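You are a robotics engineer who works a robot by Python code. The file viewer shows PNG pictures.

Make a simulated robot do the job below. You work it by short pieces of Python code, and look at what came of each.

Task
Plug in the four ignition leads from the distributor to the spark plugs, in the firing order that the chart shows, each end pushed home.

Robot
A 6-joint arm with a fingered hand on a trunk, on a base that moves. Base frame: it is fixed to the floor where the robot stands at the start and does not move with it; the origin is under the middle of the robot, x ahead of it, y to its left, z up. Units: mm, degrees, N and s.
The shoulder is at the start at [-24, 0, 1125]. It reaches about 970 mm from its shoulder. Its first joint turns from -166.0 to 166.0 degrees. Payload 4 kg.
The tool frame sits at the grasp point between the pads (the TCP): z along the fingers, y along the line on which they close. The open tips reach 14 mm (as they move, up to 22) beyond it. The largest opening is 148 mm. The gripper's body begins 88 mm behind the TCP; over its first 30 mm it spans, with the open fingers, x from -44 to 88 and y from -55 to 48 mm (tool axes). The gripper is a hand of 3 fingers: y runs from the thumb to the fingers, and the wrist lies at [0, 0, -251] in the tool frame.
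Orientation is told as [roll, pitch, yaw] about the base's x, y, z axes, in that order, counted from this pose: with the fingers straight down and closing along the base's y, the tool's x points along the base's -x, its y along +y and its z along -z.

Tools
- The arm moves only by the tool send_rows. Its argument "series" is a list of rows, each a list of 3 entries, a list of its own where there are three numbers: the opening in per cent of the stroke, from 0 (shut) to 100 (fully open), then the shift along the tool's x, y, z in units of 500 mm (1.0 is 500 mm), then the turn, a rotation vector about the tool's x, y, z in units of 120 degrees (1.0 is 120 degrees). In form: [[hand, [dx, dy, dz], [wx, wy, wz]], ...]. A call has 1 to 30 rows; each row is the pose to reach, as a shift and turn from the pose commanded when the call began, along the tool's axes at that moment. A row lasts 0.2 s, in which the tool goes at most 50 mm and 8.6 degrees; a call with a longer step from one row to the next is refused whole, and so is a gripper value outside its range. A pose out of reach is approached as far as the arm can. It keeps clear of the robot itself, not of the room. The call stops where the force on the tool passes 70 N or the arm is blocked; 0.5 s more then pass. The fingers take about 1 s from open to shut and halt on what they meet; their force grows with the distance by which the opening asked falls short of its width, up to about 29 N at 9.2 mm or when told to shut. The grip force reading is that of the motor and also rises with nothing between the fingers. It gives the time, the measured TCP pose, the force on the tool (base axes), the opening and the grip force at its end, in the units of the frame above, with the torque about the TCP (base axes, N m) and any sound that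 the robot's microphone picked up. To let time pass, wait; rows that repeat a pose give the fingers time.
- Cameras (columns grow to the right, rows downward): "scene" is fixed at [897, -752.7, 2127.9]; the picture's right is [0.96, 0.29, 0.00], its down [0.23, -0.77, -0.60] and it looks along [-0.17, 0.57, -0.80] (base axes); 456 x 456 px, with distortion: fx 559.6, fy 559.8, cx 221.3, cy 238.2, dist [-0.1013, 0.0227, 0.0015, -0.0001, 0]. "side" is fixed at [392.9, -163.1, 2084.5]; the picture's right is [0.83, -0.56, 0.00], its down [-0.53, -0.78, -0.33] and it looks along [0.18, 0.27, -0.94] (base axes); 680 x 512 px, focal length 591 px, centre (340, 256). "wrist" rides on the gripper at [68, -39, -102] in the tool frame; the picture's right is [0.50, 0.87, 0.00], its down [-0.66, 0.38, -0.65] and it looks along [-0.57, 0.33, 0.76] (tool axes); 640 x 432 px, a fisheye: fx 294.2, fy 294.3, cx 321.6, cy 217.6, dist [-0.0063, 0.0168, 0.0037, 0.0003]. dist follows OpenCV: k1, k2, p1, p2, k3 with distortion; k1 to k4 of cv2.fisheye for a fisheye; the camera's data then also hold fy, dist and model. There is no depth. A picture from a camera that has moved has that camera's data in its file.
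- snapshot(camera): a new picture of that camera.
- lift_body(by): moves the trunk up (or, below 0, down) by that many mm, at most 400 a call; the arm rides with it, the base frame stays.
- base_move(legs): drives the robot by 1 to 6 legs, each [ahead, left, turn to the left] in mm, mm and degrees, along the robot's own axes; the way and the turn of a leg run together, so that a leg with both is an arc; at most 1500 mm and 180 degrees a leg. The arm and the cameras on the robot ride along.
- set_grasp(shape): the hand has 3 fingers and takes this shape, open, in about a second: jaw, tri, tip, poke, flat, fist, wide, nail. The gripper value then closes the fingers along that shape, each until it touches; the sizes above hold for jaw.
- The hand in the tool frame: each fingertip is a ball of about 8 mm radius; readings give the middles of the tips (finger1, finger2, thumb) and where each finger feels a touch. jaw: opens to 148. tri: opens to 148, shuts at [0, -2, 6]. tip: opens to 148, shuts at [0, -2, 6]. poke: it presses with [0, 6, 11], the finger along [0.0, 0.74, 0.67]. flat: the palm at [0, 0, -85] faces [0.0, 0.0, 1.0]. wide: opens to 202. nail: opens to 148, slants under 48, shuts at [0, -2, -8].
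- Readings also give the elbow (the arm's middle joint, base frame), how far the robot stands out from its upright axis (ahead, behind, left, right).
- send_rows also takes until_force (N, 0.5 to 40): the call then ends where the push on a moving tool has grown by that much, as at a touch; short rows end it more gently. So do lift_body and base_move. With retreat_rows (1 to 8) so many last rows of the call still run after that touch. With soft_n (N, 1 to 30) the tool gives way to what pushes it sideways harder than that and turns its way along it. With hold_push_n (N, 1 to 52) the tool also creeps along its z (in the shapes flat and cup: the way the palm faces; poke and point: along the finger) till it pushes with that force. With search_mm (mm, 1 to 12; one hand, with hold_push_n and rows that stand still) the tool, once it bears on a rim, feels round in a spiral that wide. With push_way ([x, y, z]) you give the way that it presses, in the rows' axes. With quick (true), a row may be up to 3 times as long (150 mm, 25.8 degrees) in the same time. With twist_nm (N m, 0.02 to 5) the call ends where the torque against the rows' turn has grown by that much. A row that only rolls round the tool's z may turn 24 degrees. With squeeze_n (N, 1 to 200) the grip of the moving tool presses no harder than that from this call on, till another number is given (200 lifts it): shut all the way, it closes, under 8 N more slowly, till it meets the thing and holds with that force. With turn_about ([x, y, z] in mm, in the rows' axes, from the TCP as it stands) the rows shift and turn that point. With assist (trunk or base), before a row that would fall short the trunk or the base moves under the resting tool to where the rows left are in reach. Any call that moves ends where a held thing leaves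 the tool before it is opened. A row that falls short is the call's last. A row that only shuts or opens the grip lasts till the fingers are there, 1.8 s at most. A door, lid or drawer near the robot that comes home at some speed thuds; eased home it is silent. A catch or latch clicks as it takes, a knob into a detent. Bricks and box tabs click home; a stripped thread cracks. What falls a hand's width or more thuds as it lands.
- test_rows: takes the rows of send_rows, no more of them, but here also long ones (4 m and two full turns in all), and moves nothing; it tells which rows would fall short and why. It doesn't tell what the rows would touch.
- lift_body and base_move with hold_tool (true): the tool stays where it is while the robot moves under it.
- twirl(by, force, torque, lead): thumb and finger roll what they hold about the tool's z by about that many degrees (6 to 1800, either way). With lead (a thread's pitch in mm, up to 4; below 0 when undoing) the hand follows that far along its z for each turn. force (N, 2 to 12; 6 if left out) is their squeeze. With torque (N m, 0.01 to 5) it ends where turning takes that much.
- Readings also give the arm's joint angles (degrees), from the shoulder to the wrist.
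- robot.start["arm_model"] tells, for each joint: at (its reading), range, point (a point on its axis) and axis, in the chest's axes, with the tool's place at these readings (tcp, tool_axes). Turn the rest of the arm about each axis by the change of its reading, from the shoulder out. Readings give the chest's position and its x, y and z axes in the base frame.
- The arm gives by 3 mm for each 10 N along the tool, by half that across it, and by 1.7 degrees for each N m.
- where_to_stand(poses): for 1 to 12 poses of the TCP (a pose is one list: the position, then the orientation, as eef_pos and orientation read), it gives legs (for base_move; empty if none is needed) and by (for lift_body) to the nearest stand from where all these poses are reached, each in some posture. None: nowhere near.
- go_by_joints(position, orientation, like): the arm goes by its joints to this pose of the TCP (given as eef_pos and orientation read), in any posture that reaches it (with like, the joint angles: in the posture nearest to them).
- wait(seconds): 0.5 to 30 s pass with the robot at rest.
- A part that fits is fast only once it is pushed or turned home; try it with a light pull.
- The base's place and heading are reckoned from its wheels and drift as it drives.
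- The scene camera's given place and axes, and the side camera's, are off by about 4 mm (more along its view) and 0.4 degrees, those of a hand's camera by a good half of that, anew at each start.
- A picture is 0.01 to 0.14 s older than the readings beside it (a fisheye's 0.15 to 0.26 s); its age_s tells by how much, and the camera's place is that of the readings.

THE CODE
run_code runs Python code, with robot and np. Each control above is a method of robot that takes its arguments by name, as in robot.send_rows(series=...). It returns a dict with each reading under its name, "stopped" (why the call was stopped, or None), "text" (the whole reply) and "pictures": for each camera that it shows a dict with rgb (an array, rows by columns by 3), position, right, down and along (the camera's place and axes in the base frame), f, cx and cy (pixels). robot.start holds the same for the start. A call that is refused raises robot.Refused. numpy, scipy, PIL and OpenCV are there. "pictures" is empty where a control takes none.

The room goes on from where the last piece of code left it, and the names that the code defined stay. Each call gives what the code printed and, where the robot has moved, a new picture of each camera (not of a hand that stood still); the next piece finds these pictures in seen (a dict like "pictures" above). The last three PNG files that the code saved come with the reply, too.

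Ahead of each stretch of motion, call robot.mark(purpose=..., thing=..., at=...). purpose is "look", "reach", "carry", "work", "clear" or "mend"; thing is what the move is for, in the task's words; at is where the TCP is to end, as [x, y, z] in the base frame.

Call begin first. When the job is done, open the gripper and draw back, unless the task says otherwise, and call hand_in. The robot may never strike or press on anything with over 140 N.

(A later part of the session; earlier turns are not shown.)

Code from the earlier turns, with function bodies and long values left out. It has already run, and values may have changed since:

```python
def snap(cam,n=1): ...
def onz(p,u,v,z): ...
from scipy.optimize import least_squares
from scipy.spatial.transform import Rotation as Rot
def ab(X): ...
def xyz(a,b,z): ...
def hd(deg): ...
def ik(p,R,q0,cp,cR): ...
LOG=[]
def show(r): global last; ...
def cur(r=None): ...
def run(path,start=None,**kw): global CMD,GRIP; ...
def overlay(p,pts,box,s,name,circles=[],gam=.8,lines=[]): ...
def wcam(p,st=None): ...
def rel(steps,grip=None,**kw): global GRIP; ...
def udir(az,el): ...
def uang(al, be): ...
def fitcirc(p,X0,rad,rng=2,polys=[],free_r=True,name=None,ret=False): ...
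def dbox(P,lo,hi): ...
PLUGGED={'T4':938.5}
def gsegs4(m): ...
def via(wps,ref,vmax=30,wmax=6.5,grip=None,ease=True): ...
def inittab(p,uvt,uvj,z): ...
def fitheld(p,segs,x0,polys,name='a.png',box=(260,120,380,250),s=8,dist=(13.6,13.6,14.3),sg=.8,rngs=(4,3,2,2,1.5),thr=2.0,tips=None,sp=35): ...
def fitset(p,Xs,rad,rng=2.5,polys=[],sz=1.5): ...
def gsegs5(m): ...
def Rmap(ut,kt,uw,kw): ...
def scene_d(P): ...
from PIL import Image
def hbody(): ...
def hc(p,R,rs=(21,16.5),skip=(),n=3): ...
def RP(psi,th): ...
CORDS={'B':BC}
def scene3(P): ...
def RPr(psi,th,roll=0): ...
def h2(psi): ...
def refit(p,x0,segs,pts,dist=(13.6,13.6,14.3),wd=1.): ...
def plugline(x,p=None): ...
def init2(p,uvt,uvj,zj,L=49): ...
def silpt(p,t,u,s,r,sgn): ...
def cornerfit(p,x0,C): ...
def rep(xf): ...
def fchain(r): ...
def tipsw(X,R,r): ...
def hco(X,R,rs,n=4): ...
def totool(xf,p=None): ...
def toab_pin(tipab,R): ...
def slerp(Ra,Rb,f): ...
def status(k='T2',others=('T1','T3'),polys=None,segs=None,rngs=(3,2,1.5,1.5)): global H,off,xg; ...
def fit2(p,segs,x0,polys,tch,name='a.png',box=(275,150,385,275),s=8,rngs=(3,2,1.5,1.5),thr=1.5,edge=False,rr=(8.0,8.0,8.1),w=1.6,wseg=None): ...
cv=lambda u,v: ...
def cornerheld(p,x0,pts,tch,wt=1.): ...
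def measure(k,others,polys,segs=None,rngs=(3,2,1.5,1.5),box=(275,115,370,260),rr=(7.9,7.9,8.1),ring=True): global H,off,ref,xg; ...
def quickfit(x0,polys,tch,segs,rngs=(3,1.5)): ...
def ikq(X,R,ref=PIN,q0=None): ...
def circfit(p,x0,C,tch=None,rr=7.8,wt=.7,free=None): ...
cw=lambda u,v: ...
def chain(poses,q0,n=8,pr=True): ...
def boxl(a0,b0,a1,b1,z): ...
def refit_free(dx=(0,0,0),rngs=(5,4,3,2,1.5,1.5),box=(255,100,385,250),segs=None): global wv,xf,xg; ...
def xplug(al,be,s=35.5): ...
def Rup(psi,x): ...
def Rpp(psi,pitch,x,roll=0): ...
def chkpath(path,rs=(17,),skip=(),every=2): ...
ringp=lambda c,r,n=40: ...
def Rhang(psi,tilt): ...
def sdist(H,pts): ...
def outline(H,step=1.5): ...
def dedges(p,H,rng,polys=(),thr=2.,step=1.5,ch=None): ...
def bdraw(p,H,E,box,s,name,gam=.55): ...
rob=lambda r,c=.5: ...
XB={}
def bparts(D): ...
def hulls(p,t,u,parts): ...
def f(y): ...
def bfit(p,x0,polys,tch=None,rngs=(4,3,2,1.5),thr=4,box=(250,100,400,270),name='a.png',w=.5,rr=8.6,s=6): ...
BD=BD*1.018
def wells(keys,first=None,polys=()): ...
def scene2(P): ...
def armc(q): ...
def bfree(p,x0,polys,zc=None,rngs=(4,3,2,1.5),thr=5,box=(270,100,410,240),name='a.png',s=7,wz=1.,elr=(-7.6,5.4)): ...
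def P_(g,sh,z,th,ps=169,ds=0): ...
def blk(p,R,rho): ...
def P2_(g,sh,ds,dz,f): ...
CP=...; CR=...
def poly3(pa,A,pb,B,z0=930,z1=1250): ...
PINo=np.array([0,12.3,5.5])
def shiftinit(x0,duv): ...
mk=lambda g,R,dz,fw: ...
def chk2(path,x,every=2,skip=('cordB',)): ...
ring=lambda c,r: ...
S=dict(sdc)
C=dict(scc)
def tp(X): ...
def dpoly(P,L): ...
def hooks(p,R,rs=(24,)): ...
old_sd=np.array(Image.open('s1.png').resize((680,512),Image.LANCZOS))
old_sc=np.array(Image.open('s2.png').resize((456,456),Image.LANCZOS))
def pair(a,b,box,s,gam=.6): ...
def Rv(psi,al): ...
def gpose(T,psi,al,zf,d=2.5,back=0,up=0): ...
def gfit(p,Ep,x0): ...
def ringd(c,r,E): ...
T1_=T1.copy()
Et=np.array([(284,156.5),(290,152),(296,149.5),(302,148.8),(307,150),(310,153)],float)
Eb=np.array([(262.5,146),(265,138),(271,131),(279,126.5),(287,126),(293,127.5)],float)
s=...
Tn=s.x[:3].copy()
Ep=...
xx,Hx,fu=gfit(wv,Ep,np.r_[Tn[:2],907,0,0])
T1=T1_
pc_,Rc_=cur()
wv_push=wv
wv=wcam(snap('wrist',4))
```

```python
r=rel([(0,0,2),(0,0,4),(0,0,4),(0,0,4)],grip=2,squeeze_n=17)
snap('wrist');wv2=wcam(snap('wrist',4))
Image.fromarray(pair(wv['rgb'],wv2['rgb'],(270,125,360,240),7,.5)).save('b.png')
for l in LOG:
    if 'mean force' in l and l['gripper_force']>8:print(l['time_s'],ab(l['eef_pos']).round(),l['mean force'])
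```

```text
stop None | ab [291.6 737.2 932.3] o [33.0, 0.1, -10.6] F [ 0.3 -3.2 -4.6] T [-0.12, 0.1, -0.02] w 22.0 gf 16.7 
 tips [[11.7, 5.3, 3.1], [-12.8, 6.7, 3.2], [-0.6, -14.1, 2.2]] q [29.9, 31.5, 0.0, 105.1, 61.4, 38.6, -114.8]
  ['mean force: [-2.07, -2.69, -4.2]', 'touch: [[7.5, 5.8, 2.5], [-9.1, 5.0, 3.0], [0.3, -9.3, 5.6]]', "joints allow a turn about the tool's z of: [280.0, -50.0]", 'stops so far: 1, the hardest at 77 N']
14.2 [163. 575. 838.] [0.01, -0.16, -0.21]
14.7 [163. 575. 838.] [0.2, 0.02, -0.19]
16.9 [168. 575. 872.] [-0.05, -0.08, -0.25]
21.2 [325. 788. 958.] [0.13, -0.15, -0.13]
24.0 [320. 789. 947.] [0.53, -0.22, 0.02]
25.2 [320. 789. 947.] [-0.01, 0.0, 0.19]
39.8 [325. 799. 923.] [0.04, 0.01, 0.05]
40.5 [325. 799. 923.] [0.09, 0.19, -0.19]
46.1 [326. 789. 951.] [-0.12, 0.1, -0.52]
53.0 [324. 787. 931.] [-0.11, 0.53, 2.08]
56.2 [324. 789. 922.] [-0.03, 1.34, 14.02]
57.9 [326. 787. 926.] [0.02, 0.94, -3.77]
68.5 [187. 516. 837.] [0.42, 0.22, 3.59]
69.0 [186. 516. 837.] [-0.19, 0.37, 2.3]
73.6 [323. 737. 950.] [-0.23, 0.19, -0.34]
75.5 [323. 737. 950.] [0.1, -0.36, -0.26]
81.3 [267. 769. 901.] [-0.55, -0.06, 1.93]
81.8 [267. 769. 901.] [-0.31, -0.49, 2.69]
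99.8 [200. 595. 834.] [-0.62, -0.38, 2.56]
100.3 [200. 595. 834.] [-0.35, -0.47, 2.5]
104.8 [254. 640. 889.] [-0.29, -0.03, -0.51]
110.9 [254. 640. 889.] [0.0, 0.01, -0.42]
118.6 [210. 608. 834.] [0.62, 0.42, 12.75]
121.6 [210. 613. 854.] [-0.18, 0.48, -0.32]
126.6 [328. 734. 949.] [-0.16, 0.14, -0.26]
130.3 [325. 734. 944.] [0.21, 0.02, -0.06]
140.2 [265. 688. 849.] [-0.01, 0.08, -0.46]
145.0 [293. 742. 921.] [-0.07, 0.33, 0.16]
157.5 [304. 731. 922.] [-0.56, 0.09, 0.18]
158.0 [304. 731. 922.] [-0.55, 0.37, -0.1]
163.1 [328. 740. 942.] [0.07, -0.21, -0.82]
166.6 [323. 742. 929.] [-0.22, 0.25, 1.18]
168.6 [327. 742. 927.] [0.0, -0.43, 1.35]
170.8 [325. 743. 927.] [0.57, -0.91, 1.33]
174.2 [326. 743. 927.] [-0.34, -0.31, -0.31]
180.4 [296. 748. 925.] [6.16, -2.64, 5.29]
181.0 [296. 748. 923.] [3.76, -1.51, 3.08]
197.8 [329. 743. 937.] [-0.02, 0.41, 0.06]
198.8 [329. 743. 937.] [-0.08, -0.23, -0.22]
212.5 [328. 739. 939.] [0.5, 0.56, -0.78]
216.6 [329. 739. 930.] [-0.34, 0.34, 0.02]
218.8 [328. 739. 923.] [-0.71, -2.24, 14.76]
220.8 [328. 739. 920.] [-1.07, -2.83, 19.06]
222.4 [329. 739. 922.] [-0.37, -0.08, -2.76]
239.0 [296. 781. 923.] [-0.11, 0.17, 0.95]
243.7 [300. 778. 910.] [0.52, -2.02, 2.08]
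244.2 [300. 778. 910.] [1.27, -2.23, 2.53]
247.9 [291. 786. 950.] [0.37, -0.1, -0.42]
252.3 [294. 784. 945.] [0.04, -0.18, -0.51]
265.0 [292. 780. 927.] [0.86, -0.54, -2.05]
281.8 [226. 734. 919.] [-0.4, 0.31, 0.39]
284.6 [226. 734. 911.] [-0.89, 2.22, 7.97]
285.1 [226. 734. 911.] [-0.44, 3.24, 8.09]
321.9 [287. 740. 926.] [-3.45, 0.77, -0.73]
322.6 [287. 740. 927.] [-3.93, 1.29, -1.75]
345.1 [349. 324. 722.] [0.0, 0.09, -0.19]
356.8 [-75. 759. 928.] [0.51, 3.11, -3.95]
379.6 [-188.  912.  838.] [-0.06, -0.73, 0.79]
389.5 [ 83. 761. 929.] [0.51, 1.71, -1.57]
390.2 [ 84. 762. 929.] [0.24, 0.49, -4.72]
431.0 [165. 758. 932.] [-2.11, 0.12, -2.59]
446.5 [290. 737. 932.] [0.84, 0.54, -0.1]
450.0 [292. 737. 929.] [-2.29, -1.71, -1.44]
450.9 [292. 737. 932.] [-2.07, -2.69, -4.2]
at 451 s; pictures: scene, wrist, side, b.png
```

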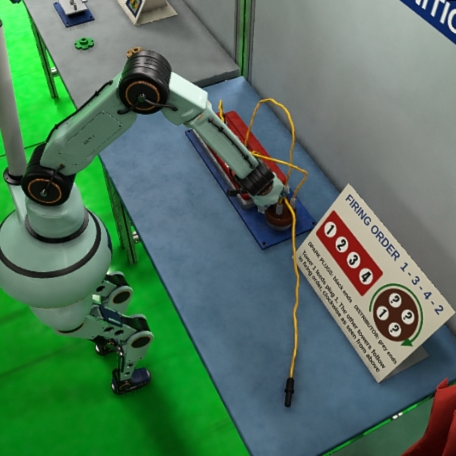

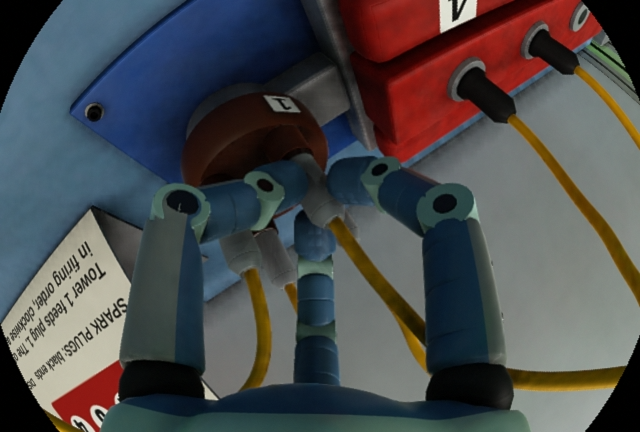

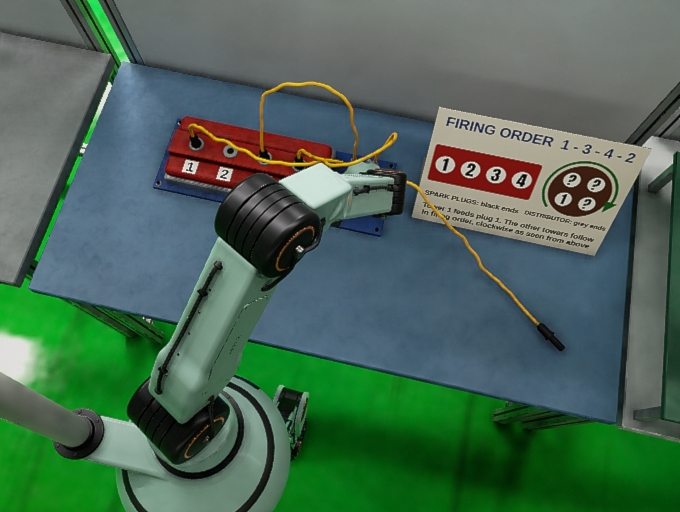

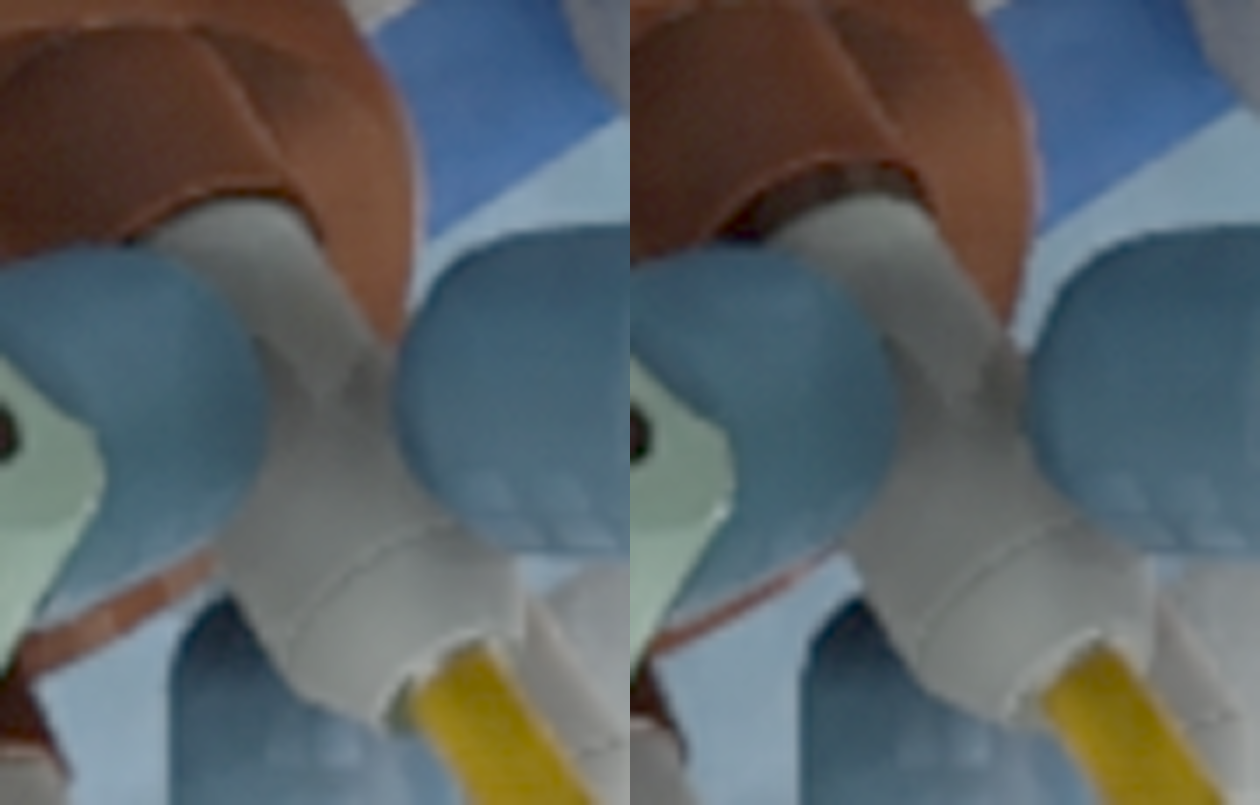

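```python
pc_,Rc_=cur()
robot.mark(purpose='mend',thing='grey end of lead 1',at=list(map(float,pc_+[0,0,14])))
r=rel([(0,-.5,3),(0,-.9,7),(0,-.9,11),(0,-.9,13)],grip=4,squeeze_n=10)
snap('wrist');wv=wcam(snap('wrist',6))
overlay(wv,[],(245,105,375,245),8,'b.png',gam=.45)
```

```text
stop None | ab [291.1 736.5 947.6] o [32.9, -0.1, -10.6] F [-0.1 -0.6 -0.3] T [-0.04, -0.01, -0.02] w 22.4 gf 10.0 
 tips [[13.5, 7.5, 3.9], [-14.5, 7.8, 3.2], [-0.5, -13.3, 2.6]] q [30.0, 29.7, 0.0, 105.0, 59.6, 39.5, -112.6]
  ['touch: [[6.5, 7.6, 3.1], [-9.4, 5.0, 3.5], [-0.9, -8.2, 5.7]]', "joints allow a turn about the tool's z of: [280.0, -60.0]", 'heard: pop', 'stops so far: 1, the hardest at 77 N']
at 452 s; pictures: scene, wrist, side, b.png
```

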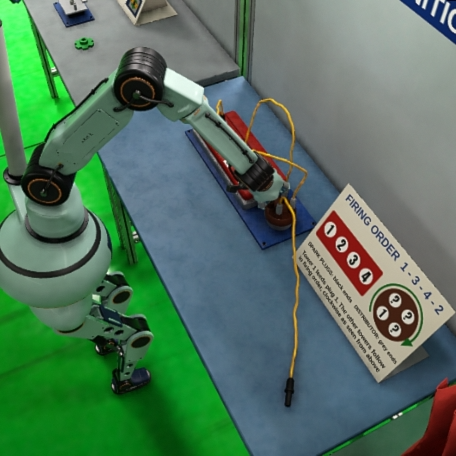

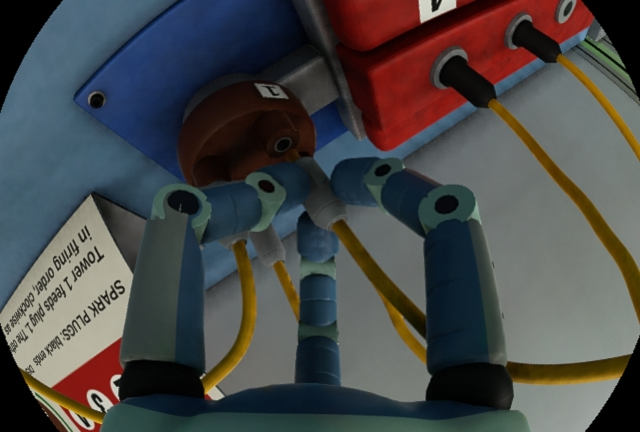

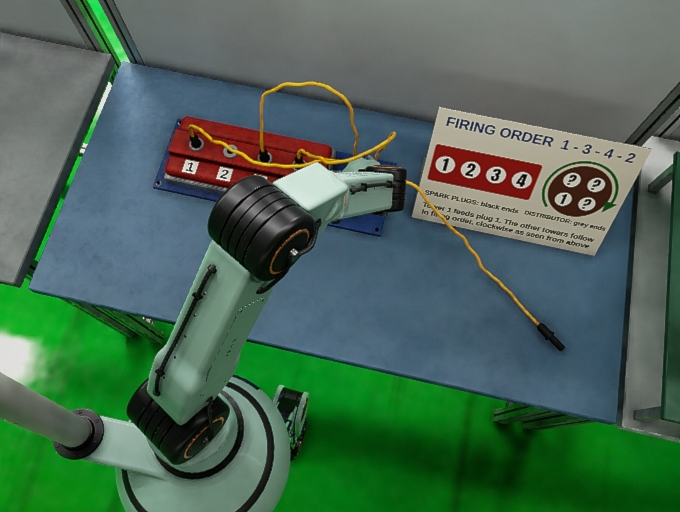

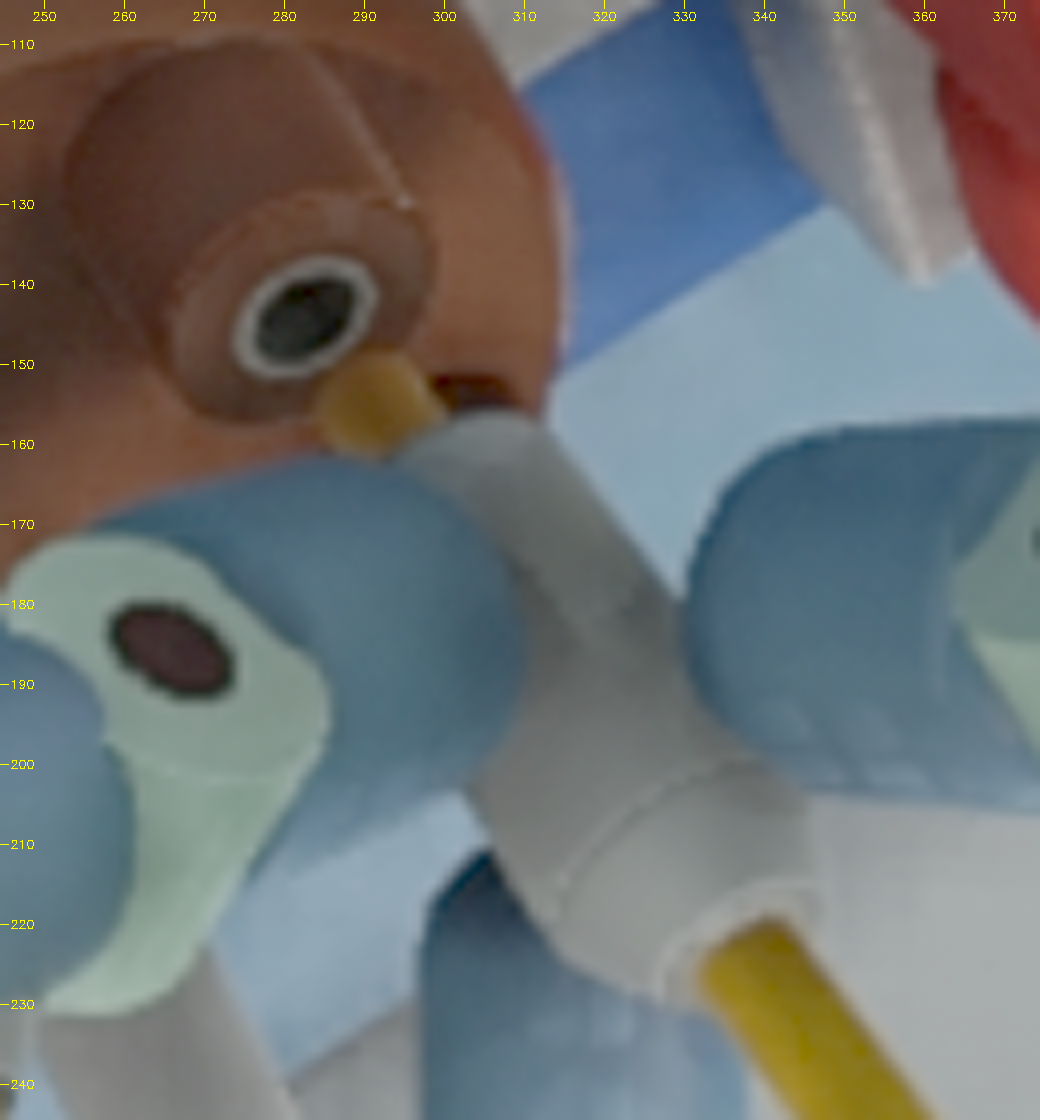

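```python
Eh=np.array([(273.5,147),(274.5,142.5),(278,138.5),(283,136.5),(288,137),(291,140),(291.3,143),(289,147.5),(283,151.3),(278,151.8),(275,150)],float)
s=least_squares(lambda x:np.r_[ringd(x[:3],x[3],Eh)/.3,(x[2]-902.5)/.5],np.r_[T1,5.3]);print('hole',s.x.round(1),s.fun.round(1));Hh_=s.x[:3]
c,r_=fitcirc(wv,Hh_,3.7,1.5,[[(284,150),(293,147),(300,156),(290,163)]]);print(c.round(1),r_)
GP2=[[(0,3.5),(13,3.5)],[(13,8.5),(43.1,8.5),(49,5)]]
Ep=np.array([(283.7,156),(285,152),(289,149),(293,148.3),(296,149.3),(299.5,154.5),(286,160),
 (299,157.6),(304,156),(309,156),(313,158),(318,164.5),(324,172),(329,178.5),(341,199.5),(345.5,205),(346.5,212),(302.5,204),(306,210),(312,220),(315,224.5),(322,228),(328,231)],float)
pp,R=wv['st']
def Hg(x):return hulls(wv,pp+R@x[:3],R@uang(*x[3:5]),GP2)
tch=np.array(last['fingertips'])
def dd(x):
    u=uang(*x[3:5]);d=tch-x[:3];return np.linalg.norm(d-np.outer(d@u,u),axis=1)
for w in (0.01,.7,2):
    s=least_squares(lambda x:np.r_[sdist(Hg(x),Ep)/.5,(dd(x)-[14.1,14.1,14.6])*w],[0,-16,36,31,0]);xg=s.x
    print(w,xg.round(1),dd(xg).round(1),np.abs(s.fun[:len(Ep)]).mean().round(2),'tip',ab(pp+R@xg[:3]).round(1),'tilt',np.degrees(ab(R@uang(*xg[3:5]))[:2]).round(1))
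bdraw(wv,Hg(xg),Ep,(255,120,365,240),8,'a.png')
```

```text
hole [289.1 740.8 902.5   5.3] [-0.6  0.6  1.4  0.4 -0.9 -0.8  0.3  1.   0.6  0.3 -1.1  0. ]
[289.1 741.1 902.5] 3.582345037571244
0.01 [ -2.  -15.2  36.9  32.8  -0.4] [15.2 12.9 17.1] 0.95 tip [288.4 743.6 908.3] tilt [0.4 0.4]
0.7 [ -1.7 -15.3  36.4  32.3  -0.9] [14.7 13.5 16.4] 0.93 tip [288.4 743.2 908.8] tilt [0.4 1.1]
2 [ -1.5 -15.3  35.7  31.5  -1.5] [14.2 14.4 15.6] 0.95 tip [288.5 742.7 909.3] tilt [0.5 2.1]
at 452 s; pictures: a.png
```

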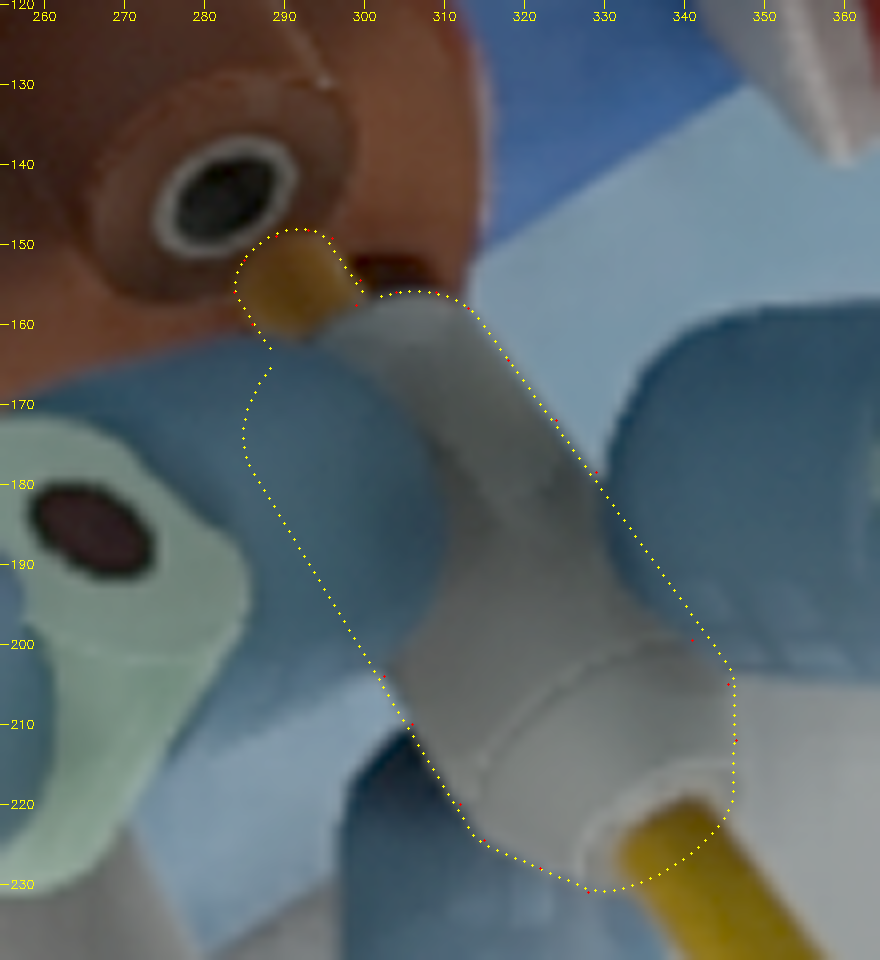

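```python
pc_,Rc_=cur()
robot.mark(purpose='mend',thing='grey end of lead 1 into tower 1',at=list(map(float,pc_+xyz(.7,-2.3,-19))))
r=rel([(.5,-1.6,-1),(.7,-2.3,-2.5),(.7,-2.3,-4.5),(.7,-2.3,-7),(.7,-2.3,-10),(.7,-2.3,-13),(.7,-2.3,-16)],grip=4,squeeze_n=10,until_force=5)
snap('wrist');wv=wcam(snap('wrist',4))
overlay(wv,[],(245,105,375,245),8,'b.png',gam=.45)
```

```text
stop stopped in row 7: the force on the tool changed by as much as was asked; the commanded pose now lies on the row's line, as far along as the tool got | ab [292.5 733.8 935.3] o [32.9, 0.0, -10.7] F [-0.1  0.8 -0.8] T [-0.04, 0.02, -0.02] w 22.4 gf 9.9 
 tips [[13.5, 7.5, 3.9], [-14.5, 7.8, 3.2], [0.1, -12.3, 2.6]] q [30.2, 30.8, 0.0, 105.7, 61.4, 38.7, -115.1]
  ['touch: [[7.0, 7.4, 3.3], [-9.2, 6.8, 3.4], [-0.2, -7.1, 6.6]]', "joints allow a turn about the tool's z of: [280.0, -50.0]", 'stops so far: 1, the hardest at 77 N', "stopped in row 7: the force on the tool changed by as much as was asked; the commanded pose now lies on the row's line, as far along as the tool got"]
at 454 s; pictures: scene, wrist, side, b.png
```

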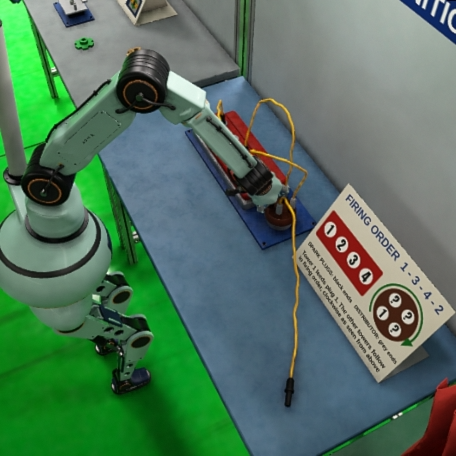

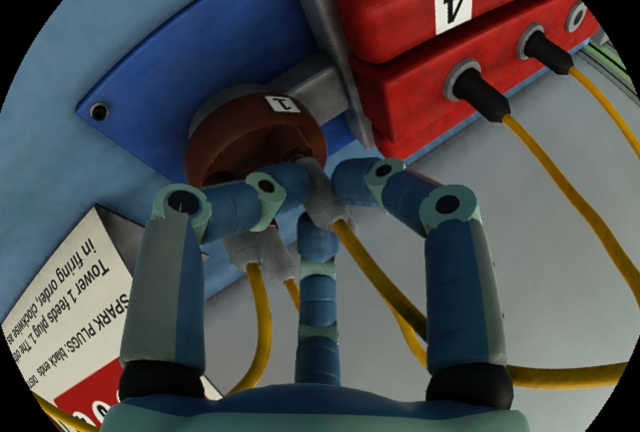

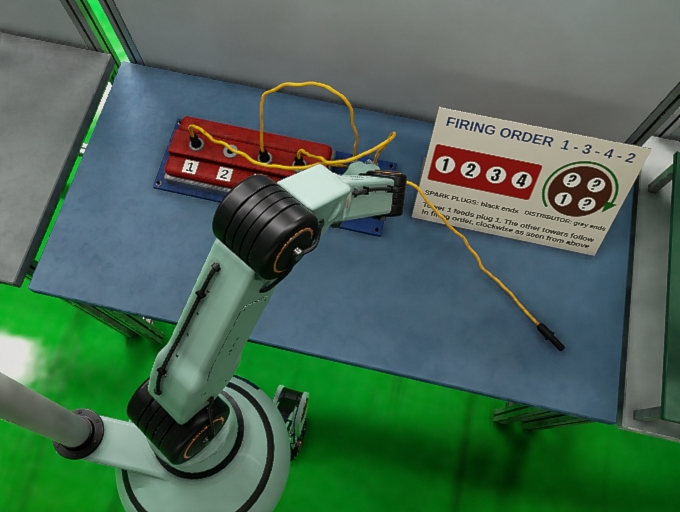

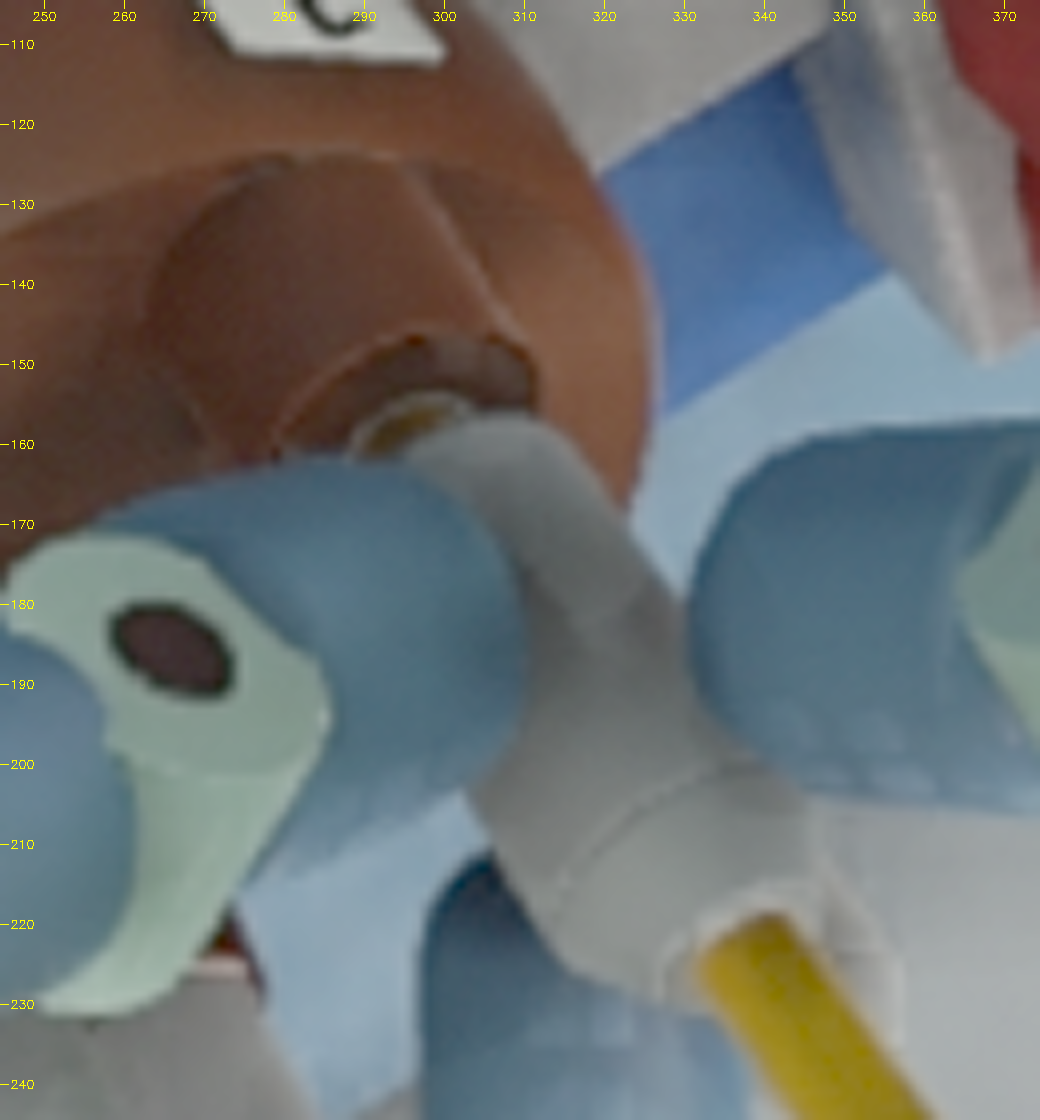

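```python
r=rel([(0,0,-d) for d in (.5,3,6,9,12,15,18,21,24)],grip=2,squeeze_n=17,until_force=24)
snap('wrist');wv=wcam(snap('wrist',4))
overlay(wv,[],(245,105,375,245),8,'b.png',gam=.45)
```

```text
stop stopped in row 9: the force on the tool changed by as much as was asked; the commanded pose now lies on the row's line, as far along as the tool got | ab [293.6 734.2 926.1] o [33.7, -0.5, -10.7] F [-1.3  0.8  6.7] T [-0.04, 0.0, -0.03] w 24.1 gf 17.8 
 tips [[12.1, 8.9, 2.4], [-14.5, 7.8, 3.2], [0.3, -10.0, 0.9]] q [30.3, 32.0, 0.0, 106.0, 64.3, 38.1, -118.3]
  ['touch: [[6.0, 8.0, 3.2], [-9.3, 7.2, 2.8], [-1.2, -6.1, 3.9]]', "joints allow a turn about the tool's z of: [290.0, -50.0]", 'heard: snap', 'stops so far: 1, the hardest at 77 N', "stopped in row 9: the force on the tool changed by as much as was asked; the commanded pose now lies on the row's line, as far along as the tool got"]
at 457 s; pictures: scene, wrist, side, b.png
```

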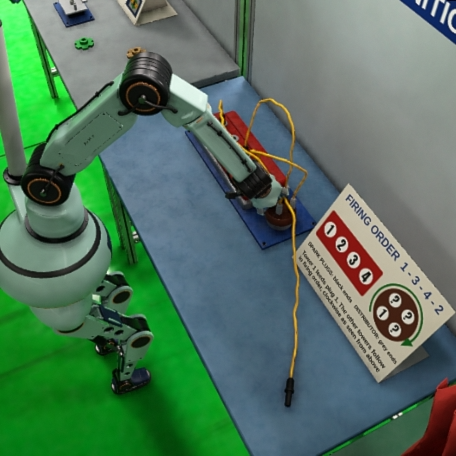

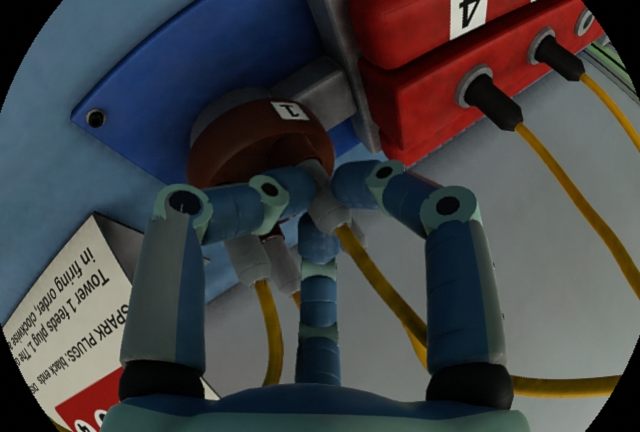

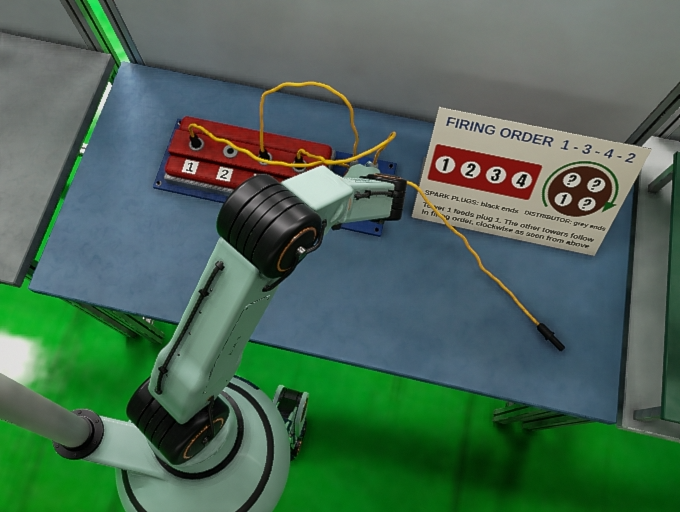

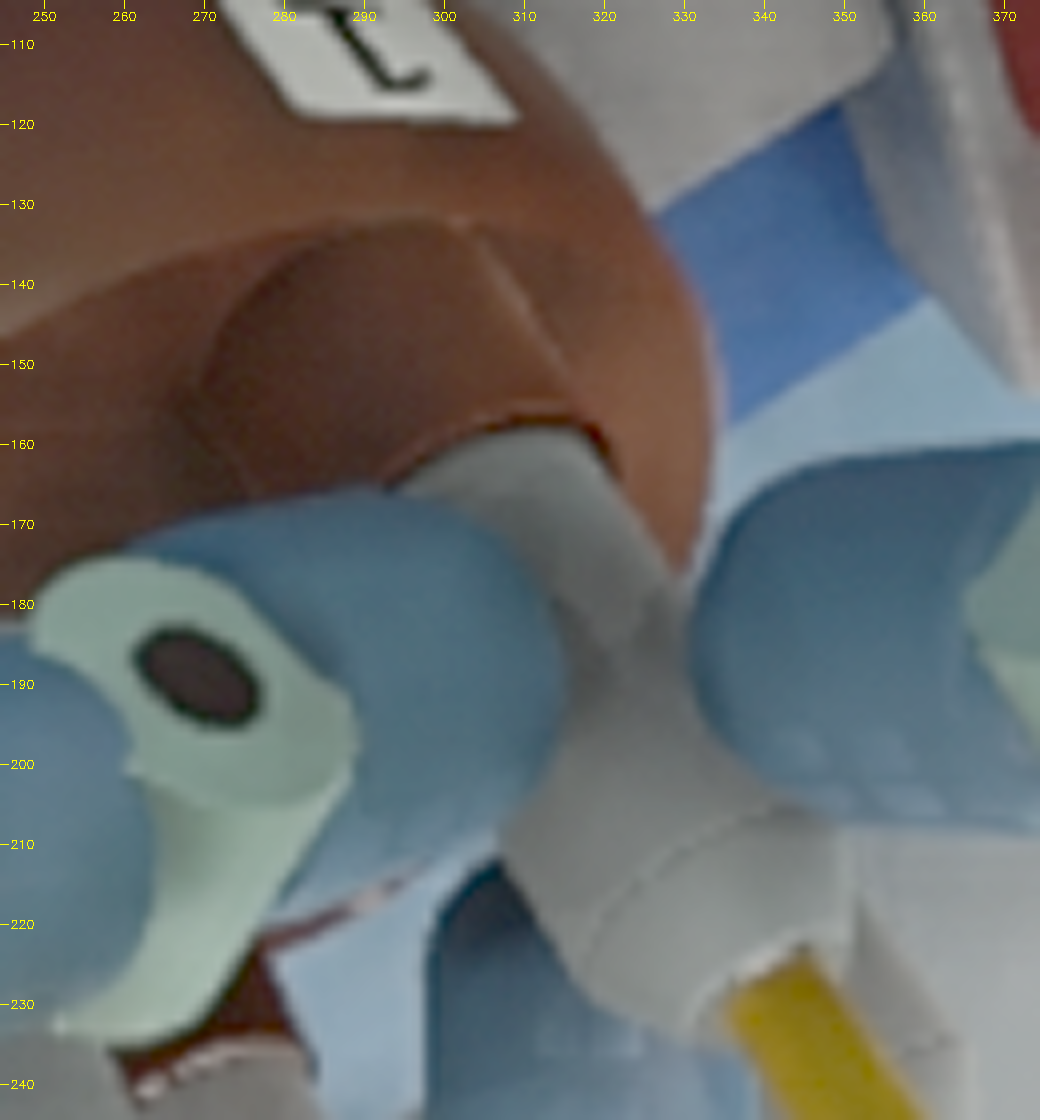

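```python
pc_,Rc_=cur();wv_push=wv
robot.mark(purpose='mend',thing='grey end of lead 1 (light pull check)',at=list(map(float,pc_+[0,0,4])))
r=rel([(0,0,3),(0,0,6),(0,0,8.5),(0,0,10),(0,0,10),(0,0,10)],grip=2,squeeze_n=17)
snap('wrist');wv=wcam(snap('wrist',4))
Image.fromarray(pair(wv_push['rgb'],wv['rgb'],(270,125,360,240),7,.5)).save('b.png')
```

```text
stop None | ab [291.3 734.1 930.1] o [32.8, -0.1, -10.6] F [  0.4  -0.1 -11.4] T [-0.08, 0.02, 0.0] w 21.7 gf 16.8 
 tips [[12.3, 6.8, 3.9], [-14.3, 5.3, 4.2], [0.1, -12.0, 2.2]] q [30.0, 31.4, 0.0, 105.8, 62.0, 38.1, -115.8]
  ['mean force: [0.31, 0.56, -10.39]', 'touch: [[6.7, 6.0, 3.7], [-9.4, 4.8, 3.0], [-0.9, -7.8, 5.2]]', "joints allow a turn about the tool's z of: [280.0, -50.0]", 'stops so far: 1, the hardest at 77 N']
at 458 s; pictures: scene, wrist, side, b.png
```

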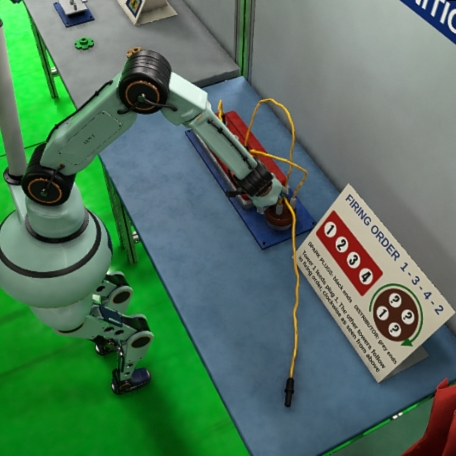

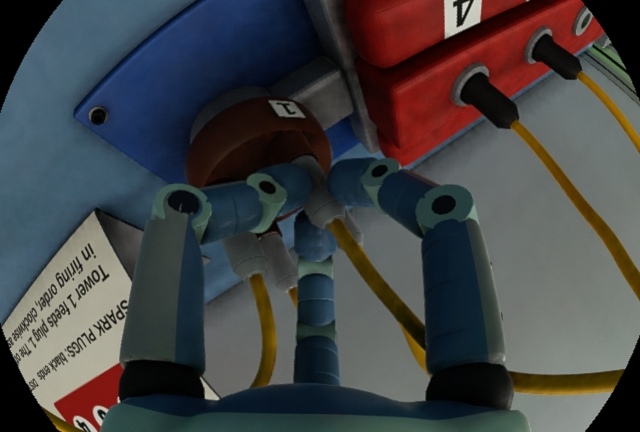

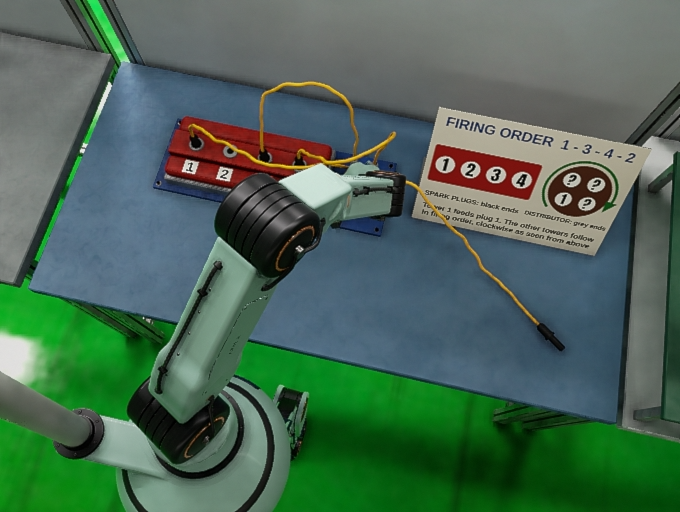

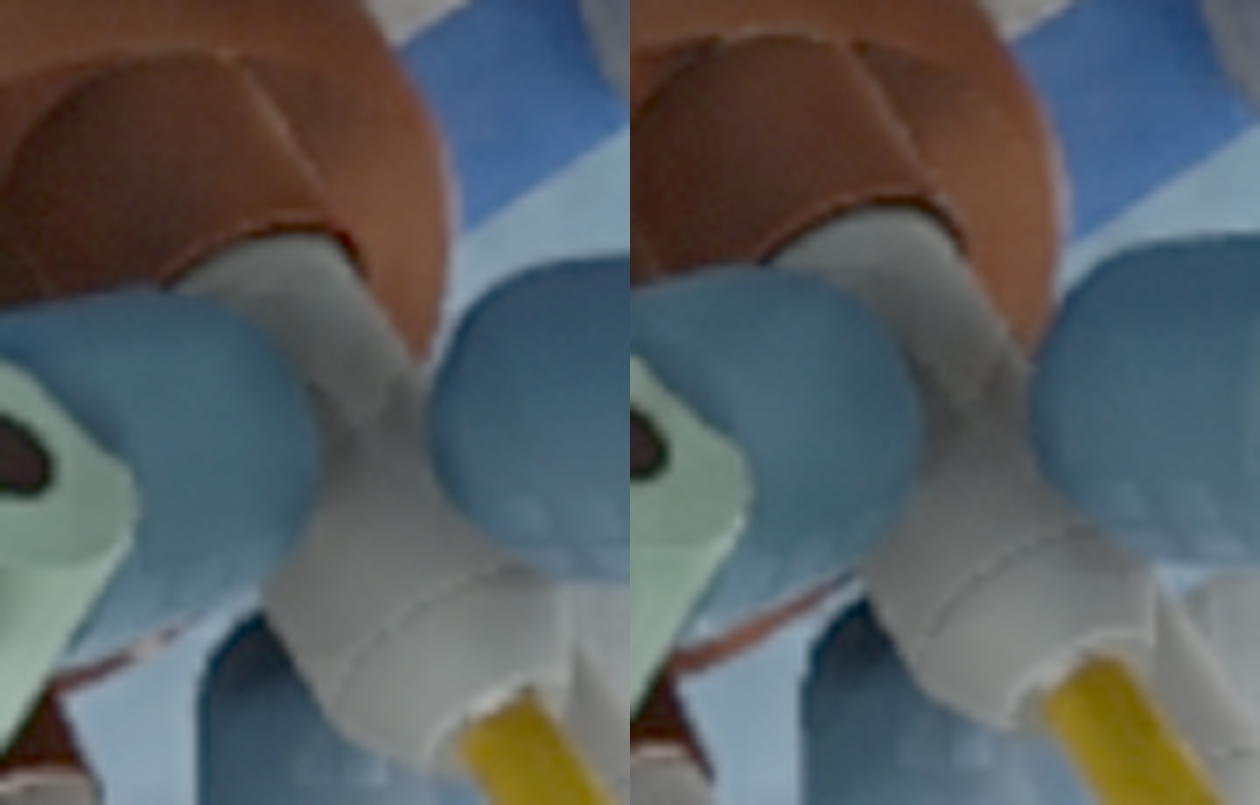

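```python
PLUGGED['T1']=938.5;CORDS['A'][-1,2]=938
sd=snap('side',8);sc=snap('scene',8);S['rgb']=sd['rgb'];C['rgb']=sc['rgb']
N=ab(onz(S,561.5,349.5,830.5));Rr=ab(onz(S,539.5,324.5,830.5));print(N,Rr,np.linalg.norm(N-Rr))
x0_=np.r_[N,np.degrees(np.arctan2(*(N-Rr)[1::-1])),0]
xcs=bfree(S,x0_,[[(534,318),(541,318),(543,325),(537,328)]],zc=830.5,rngs=(2,1.5,1),box=(520,305,580,365),s=14,name='a.png')
print(XB)
# cord C on its way down to the table
Cs=[(370,181),(373,176),(379,174.5),(395,179),(412,184),(420,190),(430,205),(445,222),(460,238),(475,255),(482,267),(500,285),(520,304),(538,323)]
Cc=[(279,203),(281,198),(283,196.5),(288,203),(293,213),(294,225),(293.5,245),(295,265),(297,283),(297,295),(295,315),(296,345),(293,365),(291,378)]
print(poly3(S,Cs,C,Cc,z0=820,z1=1020).round())
overlay(S,[],(350,150,590,370),4,'c.png',lines=[np.array([xyz(*p) for p in CORDS['C']])])
```

```text
[810.4 499.6 830.5] [758.1 543.2 830.5] 68.04637609181748
tip [811.5 502.1 830.  -35.9  -0.8] collar [782.3 523.2 830.5] s58 [764.5 536.1 830.8] res 0.06 62
{'B': array([812.4, 549.1, 829. , -31.7,  -3.1]), 'C': array([802.6, 505.5, 829.2, -31.8,  -2.8]), 'D': array([-245.1,  891.3,  829.8,  167.7,   -1.6])}
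[[334. 739. 943.   0.]
 [339. 740. 968.   0.]
 [352. 736. 988.   0.]
 [386. 748. 959.   0.]
 [422. 726. 996.   0.]
 [440. 717. 996.   0.]
 [468. 705. 962.   0.]
 [508. 687. 932.   0.]
 [549. 675. 895.   0.]
 [591. 653. 870.   0.]
 [614. 639. 846.   0.]
 [663. 614. 825.   0.]
 [712. 581. 825.   0.]
 [756. 547. 826.   0.]]
at 458 s; pictures: a.png, c.png
```

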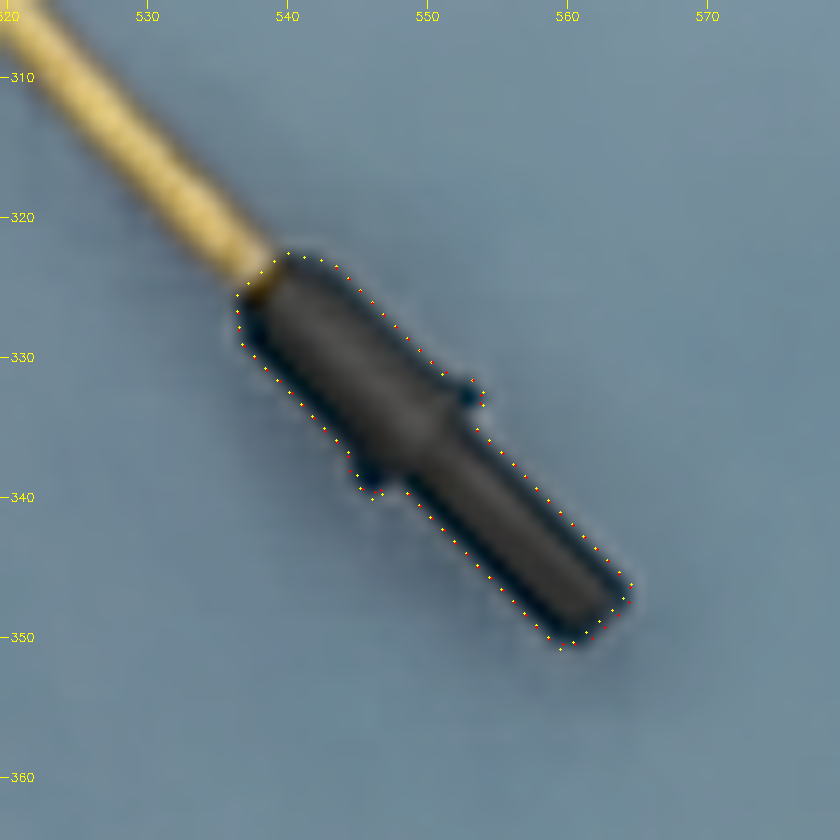

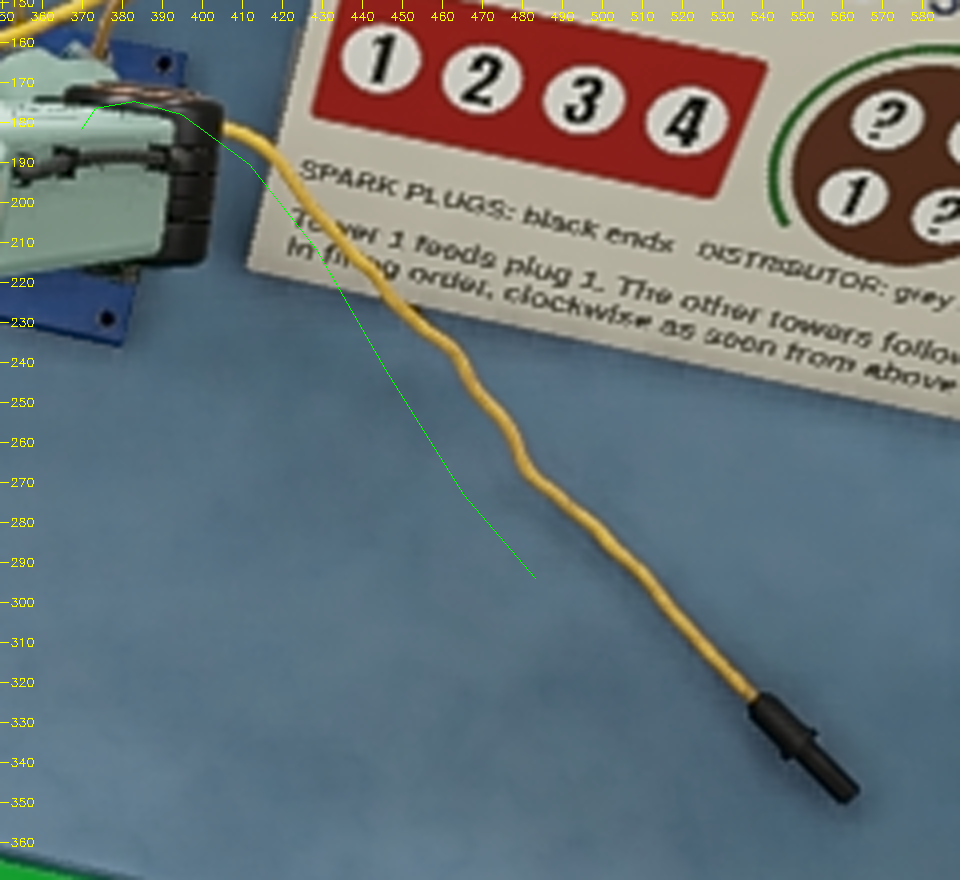

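```python
CORDS['C']=np.array([(334,740,938),(339,740,968),(352,736,988),(385,730,1000),(422,724,998),(445,714,988),(468,705,962),(508,687,932),(549,675,895),(591,653,870),(614,639,846),(663,614,825),(712,581,825),(754,546,826)],float)
xc=xcs+[-3,-.3,0,-.8,0];uC=ab(hd(xc[3]));Pt=np.r_[(xc[:3]-60.5*uC)[:2],851.];Rh=RP(xc[3]%360,37)
Gh=ab(xyz(*Pt)-Rh@PINo);print(Gh)
pc_,Rc_=cur();t0=ab(pc_);h=ab(hd(306))
def sl(Ra,Rb,f):return Rot.from_rotvec(Rot.from_matrix(Rb@Ra.T).as_rotvec()*f).as_matrix()@Ra
wps=[(t0+h*1+[0,0,14],Rc_,21),(t0+h*12+[0,0,28],Rc_,21),(t0+h*42+[-4,-3,38],Rc_,21),((345,640,995),sl(Rc_,Rh,.1),21),((470,575,1000),sl(Rc_,Rh,.45),22),((630,545,950),sl(Rc_,Rh,.82),22),(Gh+[-10,3,22],Rh,22),(Gh,Rh,22)]
path=via(wps,np.zeros(3),vmax=32,wmax=6.5)
q=np.array(last['joint angles'])
for i,(g,p,R) in enumerate(path):
    q2,e=ik(p,R,q,CP,CR)
    if i<8 or i%2==0:print(i,ab(p).round(),q2.round(),round(abs(q2-q).max()),round(e,1),[(k,round(d)) for k,d,_ in hc(p,R,rs=(23,),n=2)],armc(q2))
    q=q2
print(len(path))
```

```text
[762.4 536.1 864.1]
0 [292. 733. 942.] [  30.   30.    0.  106.   60.   39. -114.] 2 0.0 [('bootT1', 5), ('cordA', 12)] ('cordB', 36)
1 [303. 716. 962.] [  32.   27.    0.  108.   58.   41. -113.] 3 0.0 [('cordC', 11), ('cordA', 16)] ('cordB', 63)
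2 [316. 690. 971.] [  35.   24.    0.  110.   56.   42. -114.] 3 0.0 [('cordC', 15), ('cordB', 31)] ('cordB', 90)
3 [328. 665. 985.] [  37.   21.    0.  112.   50.   43. -110.] 7 0.0 [('cordC', 34), ('cordB', 38)] ('cordB', 112)
4 [343. 642. 995.] [  38.   18.    0.  112.   43.   43. -107.] 7 0.0 [('cordB', 52), ('cordC', 54)] ('cordB', 133)
5 [363. 624. 997.] [  39.   18.    0.  111.   33.   44. -101.] 10 0.0 [('cordB', 65), ('cordC', 66)] ('cordB', 141)
6 [387. 609. 998.] [ 39.  18.   0. 109.  24.  44. -95.] 9 0.0 [('cordC', 76), ('cordB', 79)] ('cordB', 146)
7 [414. 596. 999.] [ 40.  19.   0. 107.  15.  45. -90.] 9 0.0 [('cordC', 80), ('cordB', 95)] ('cordB', 151)
8 [ 442.  584. 1000.] [ 40.  20.   0. 105.   7.  47. -86.] 9 0.0 [('cordC', 87), ('cordB', 111)] ('cordB', 153)
10 [499. 567. 997.] [ 40.  24.   0.  99.  -9.  49. -78.] 8 0.0 [('cordC', 99), ('cordB', 141)] ('cordB', 150)
12 [556. 555. 980.] [ 41.  30.   0.  94. -24.  51. -71.] 7 0.0 [('cordC', 105), ('cordB', 137)] ('cordB', 138)
14 [612. 547. 958.] [ 41.  38.   0.  88. -37.  53. -65.] 7 0.0 [('cordC', 103), ('table', 118)] ('cordB', 132)
16 [668. 543. 935.] [ 42.  47.   0.  79. -47.  55. -62.] 5 0.0 [('table', 95), ('cordC', 96)] ('cordC', 127)
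18 [723. 541. 910.] [ 44.  56.   0.  68. -53.  58. -62.] 6 0.0 [('cordC', 64), ('table', 70)] ('cordC', 113)
20 [759. 538. 874.] [ 45.  65.   0.  59. -58.  60. -62.] 3 0.0 [('cordC', 31), ('table', 34)] ('cordC', 85)
22
at 458 s; pictures: none, as the robot has not moved
```

```python
pre=[(21,xyz(*(t0+[0,0,-5.5])),Rc_),(21,xyz(*(t0+[0,0,-5.5])),Rc_),(21,xyz(*(t0+[0,0,3])),Rc_),(21,xyz(*(t0+2*h+[0,0,17])),Rc_)]
robot.mark(purpose='clear',thing='grey end of lead 1',at=list(map(float,path[3][1])))
r=run(pre+path[1:4])
if not r.get('stopped'):
    path=via(wps[3:],np.zeros(3),vmax=32,wmax=6.5)
    robot.mark(purpose='reach',thing='black end of lead 2',at=list(map(float,path[-1][1])))
    r=run(path)
snap('wrist');wv=wcam(snap('wrist',4))
H=hulls(wv,xyz(*xc[:3]),udir(*xc[3:5]),bparts(BD))
bdraw(wv,H,[],(260,90,420,250),6,'a.png')
sd=snap('side',8);sc=snap('scene',8)
Image.fromarray(np.vstack([pair(old_sd,sd['rgb'],(335,155,385,200),12),pair(old_sc,sc['rgb'],(255,180,305,225),12)])).save('c.png')
```

```text
stop None | ab [329.  666.1 985.7] o [28.6, -0.8, -9.7] F [ 0.3 -0.4 -0.5] T [0.02, -0.02, -0.04] w 31.9 gf 0.1 
 tips [[21.1, 10.7, 6.0], [-20.3, 12.2, 5.3], [0.7, -23.9, 5.9]] q [37.1, 21.3, 0.0, 111.3, 49.9, 43.1, -110.9]
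  ["joints allow a turn about the tool's z of: [280.0, -60.0]", 'stops so far: 1, the hardest at 77 N']
stop None | ab [761.3 534.  865.4] o [-53.2, 0.1, 6.3] F [-0.1 -0.6  0. ] T [0.01, 0.0, 0.03] w 31.8 gf 0.1 
 tips [[21.0, 12.2, 6.3], [-20.3, 12.2, 5.3], [0.7, -23.9, 5.9]] q [45.4, 66.7, 0.0, 57.3, -58.3, 59.7, -61.7]
  ["joints allow a turn about the tool's z of: [230.0, -110.0]", 'stops so far: 1, the hardest at 77 N']
at 464 s; pictures: scene, wrist, side, a.png, c.png
```

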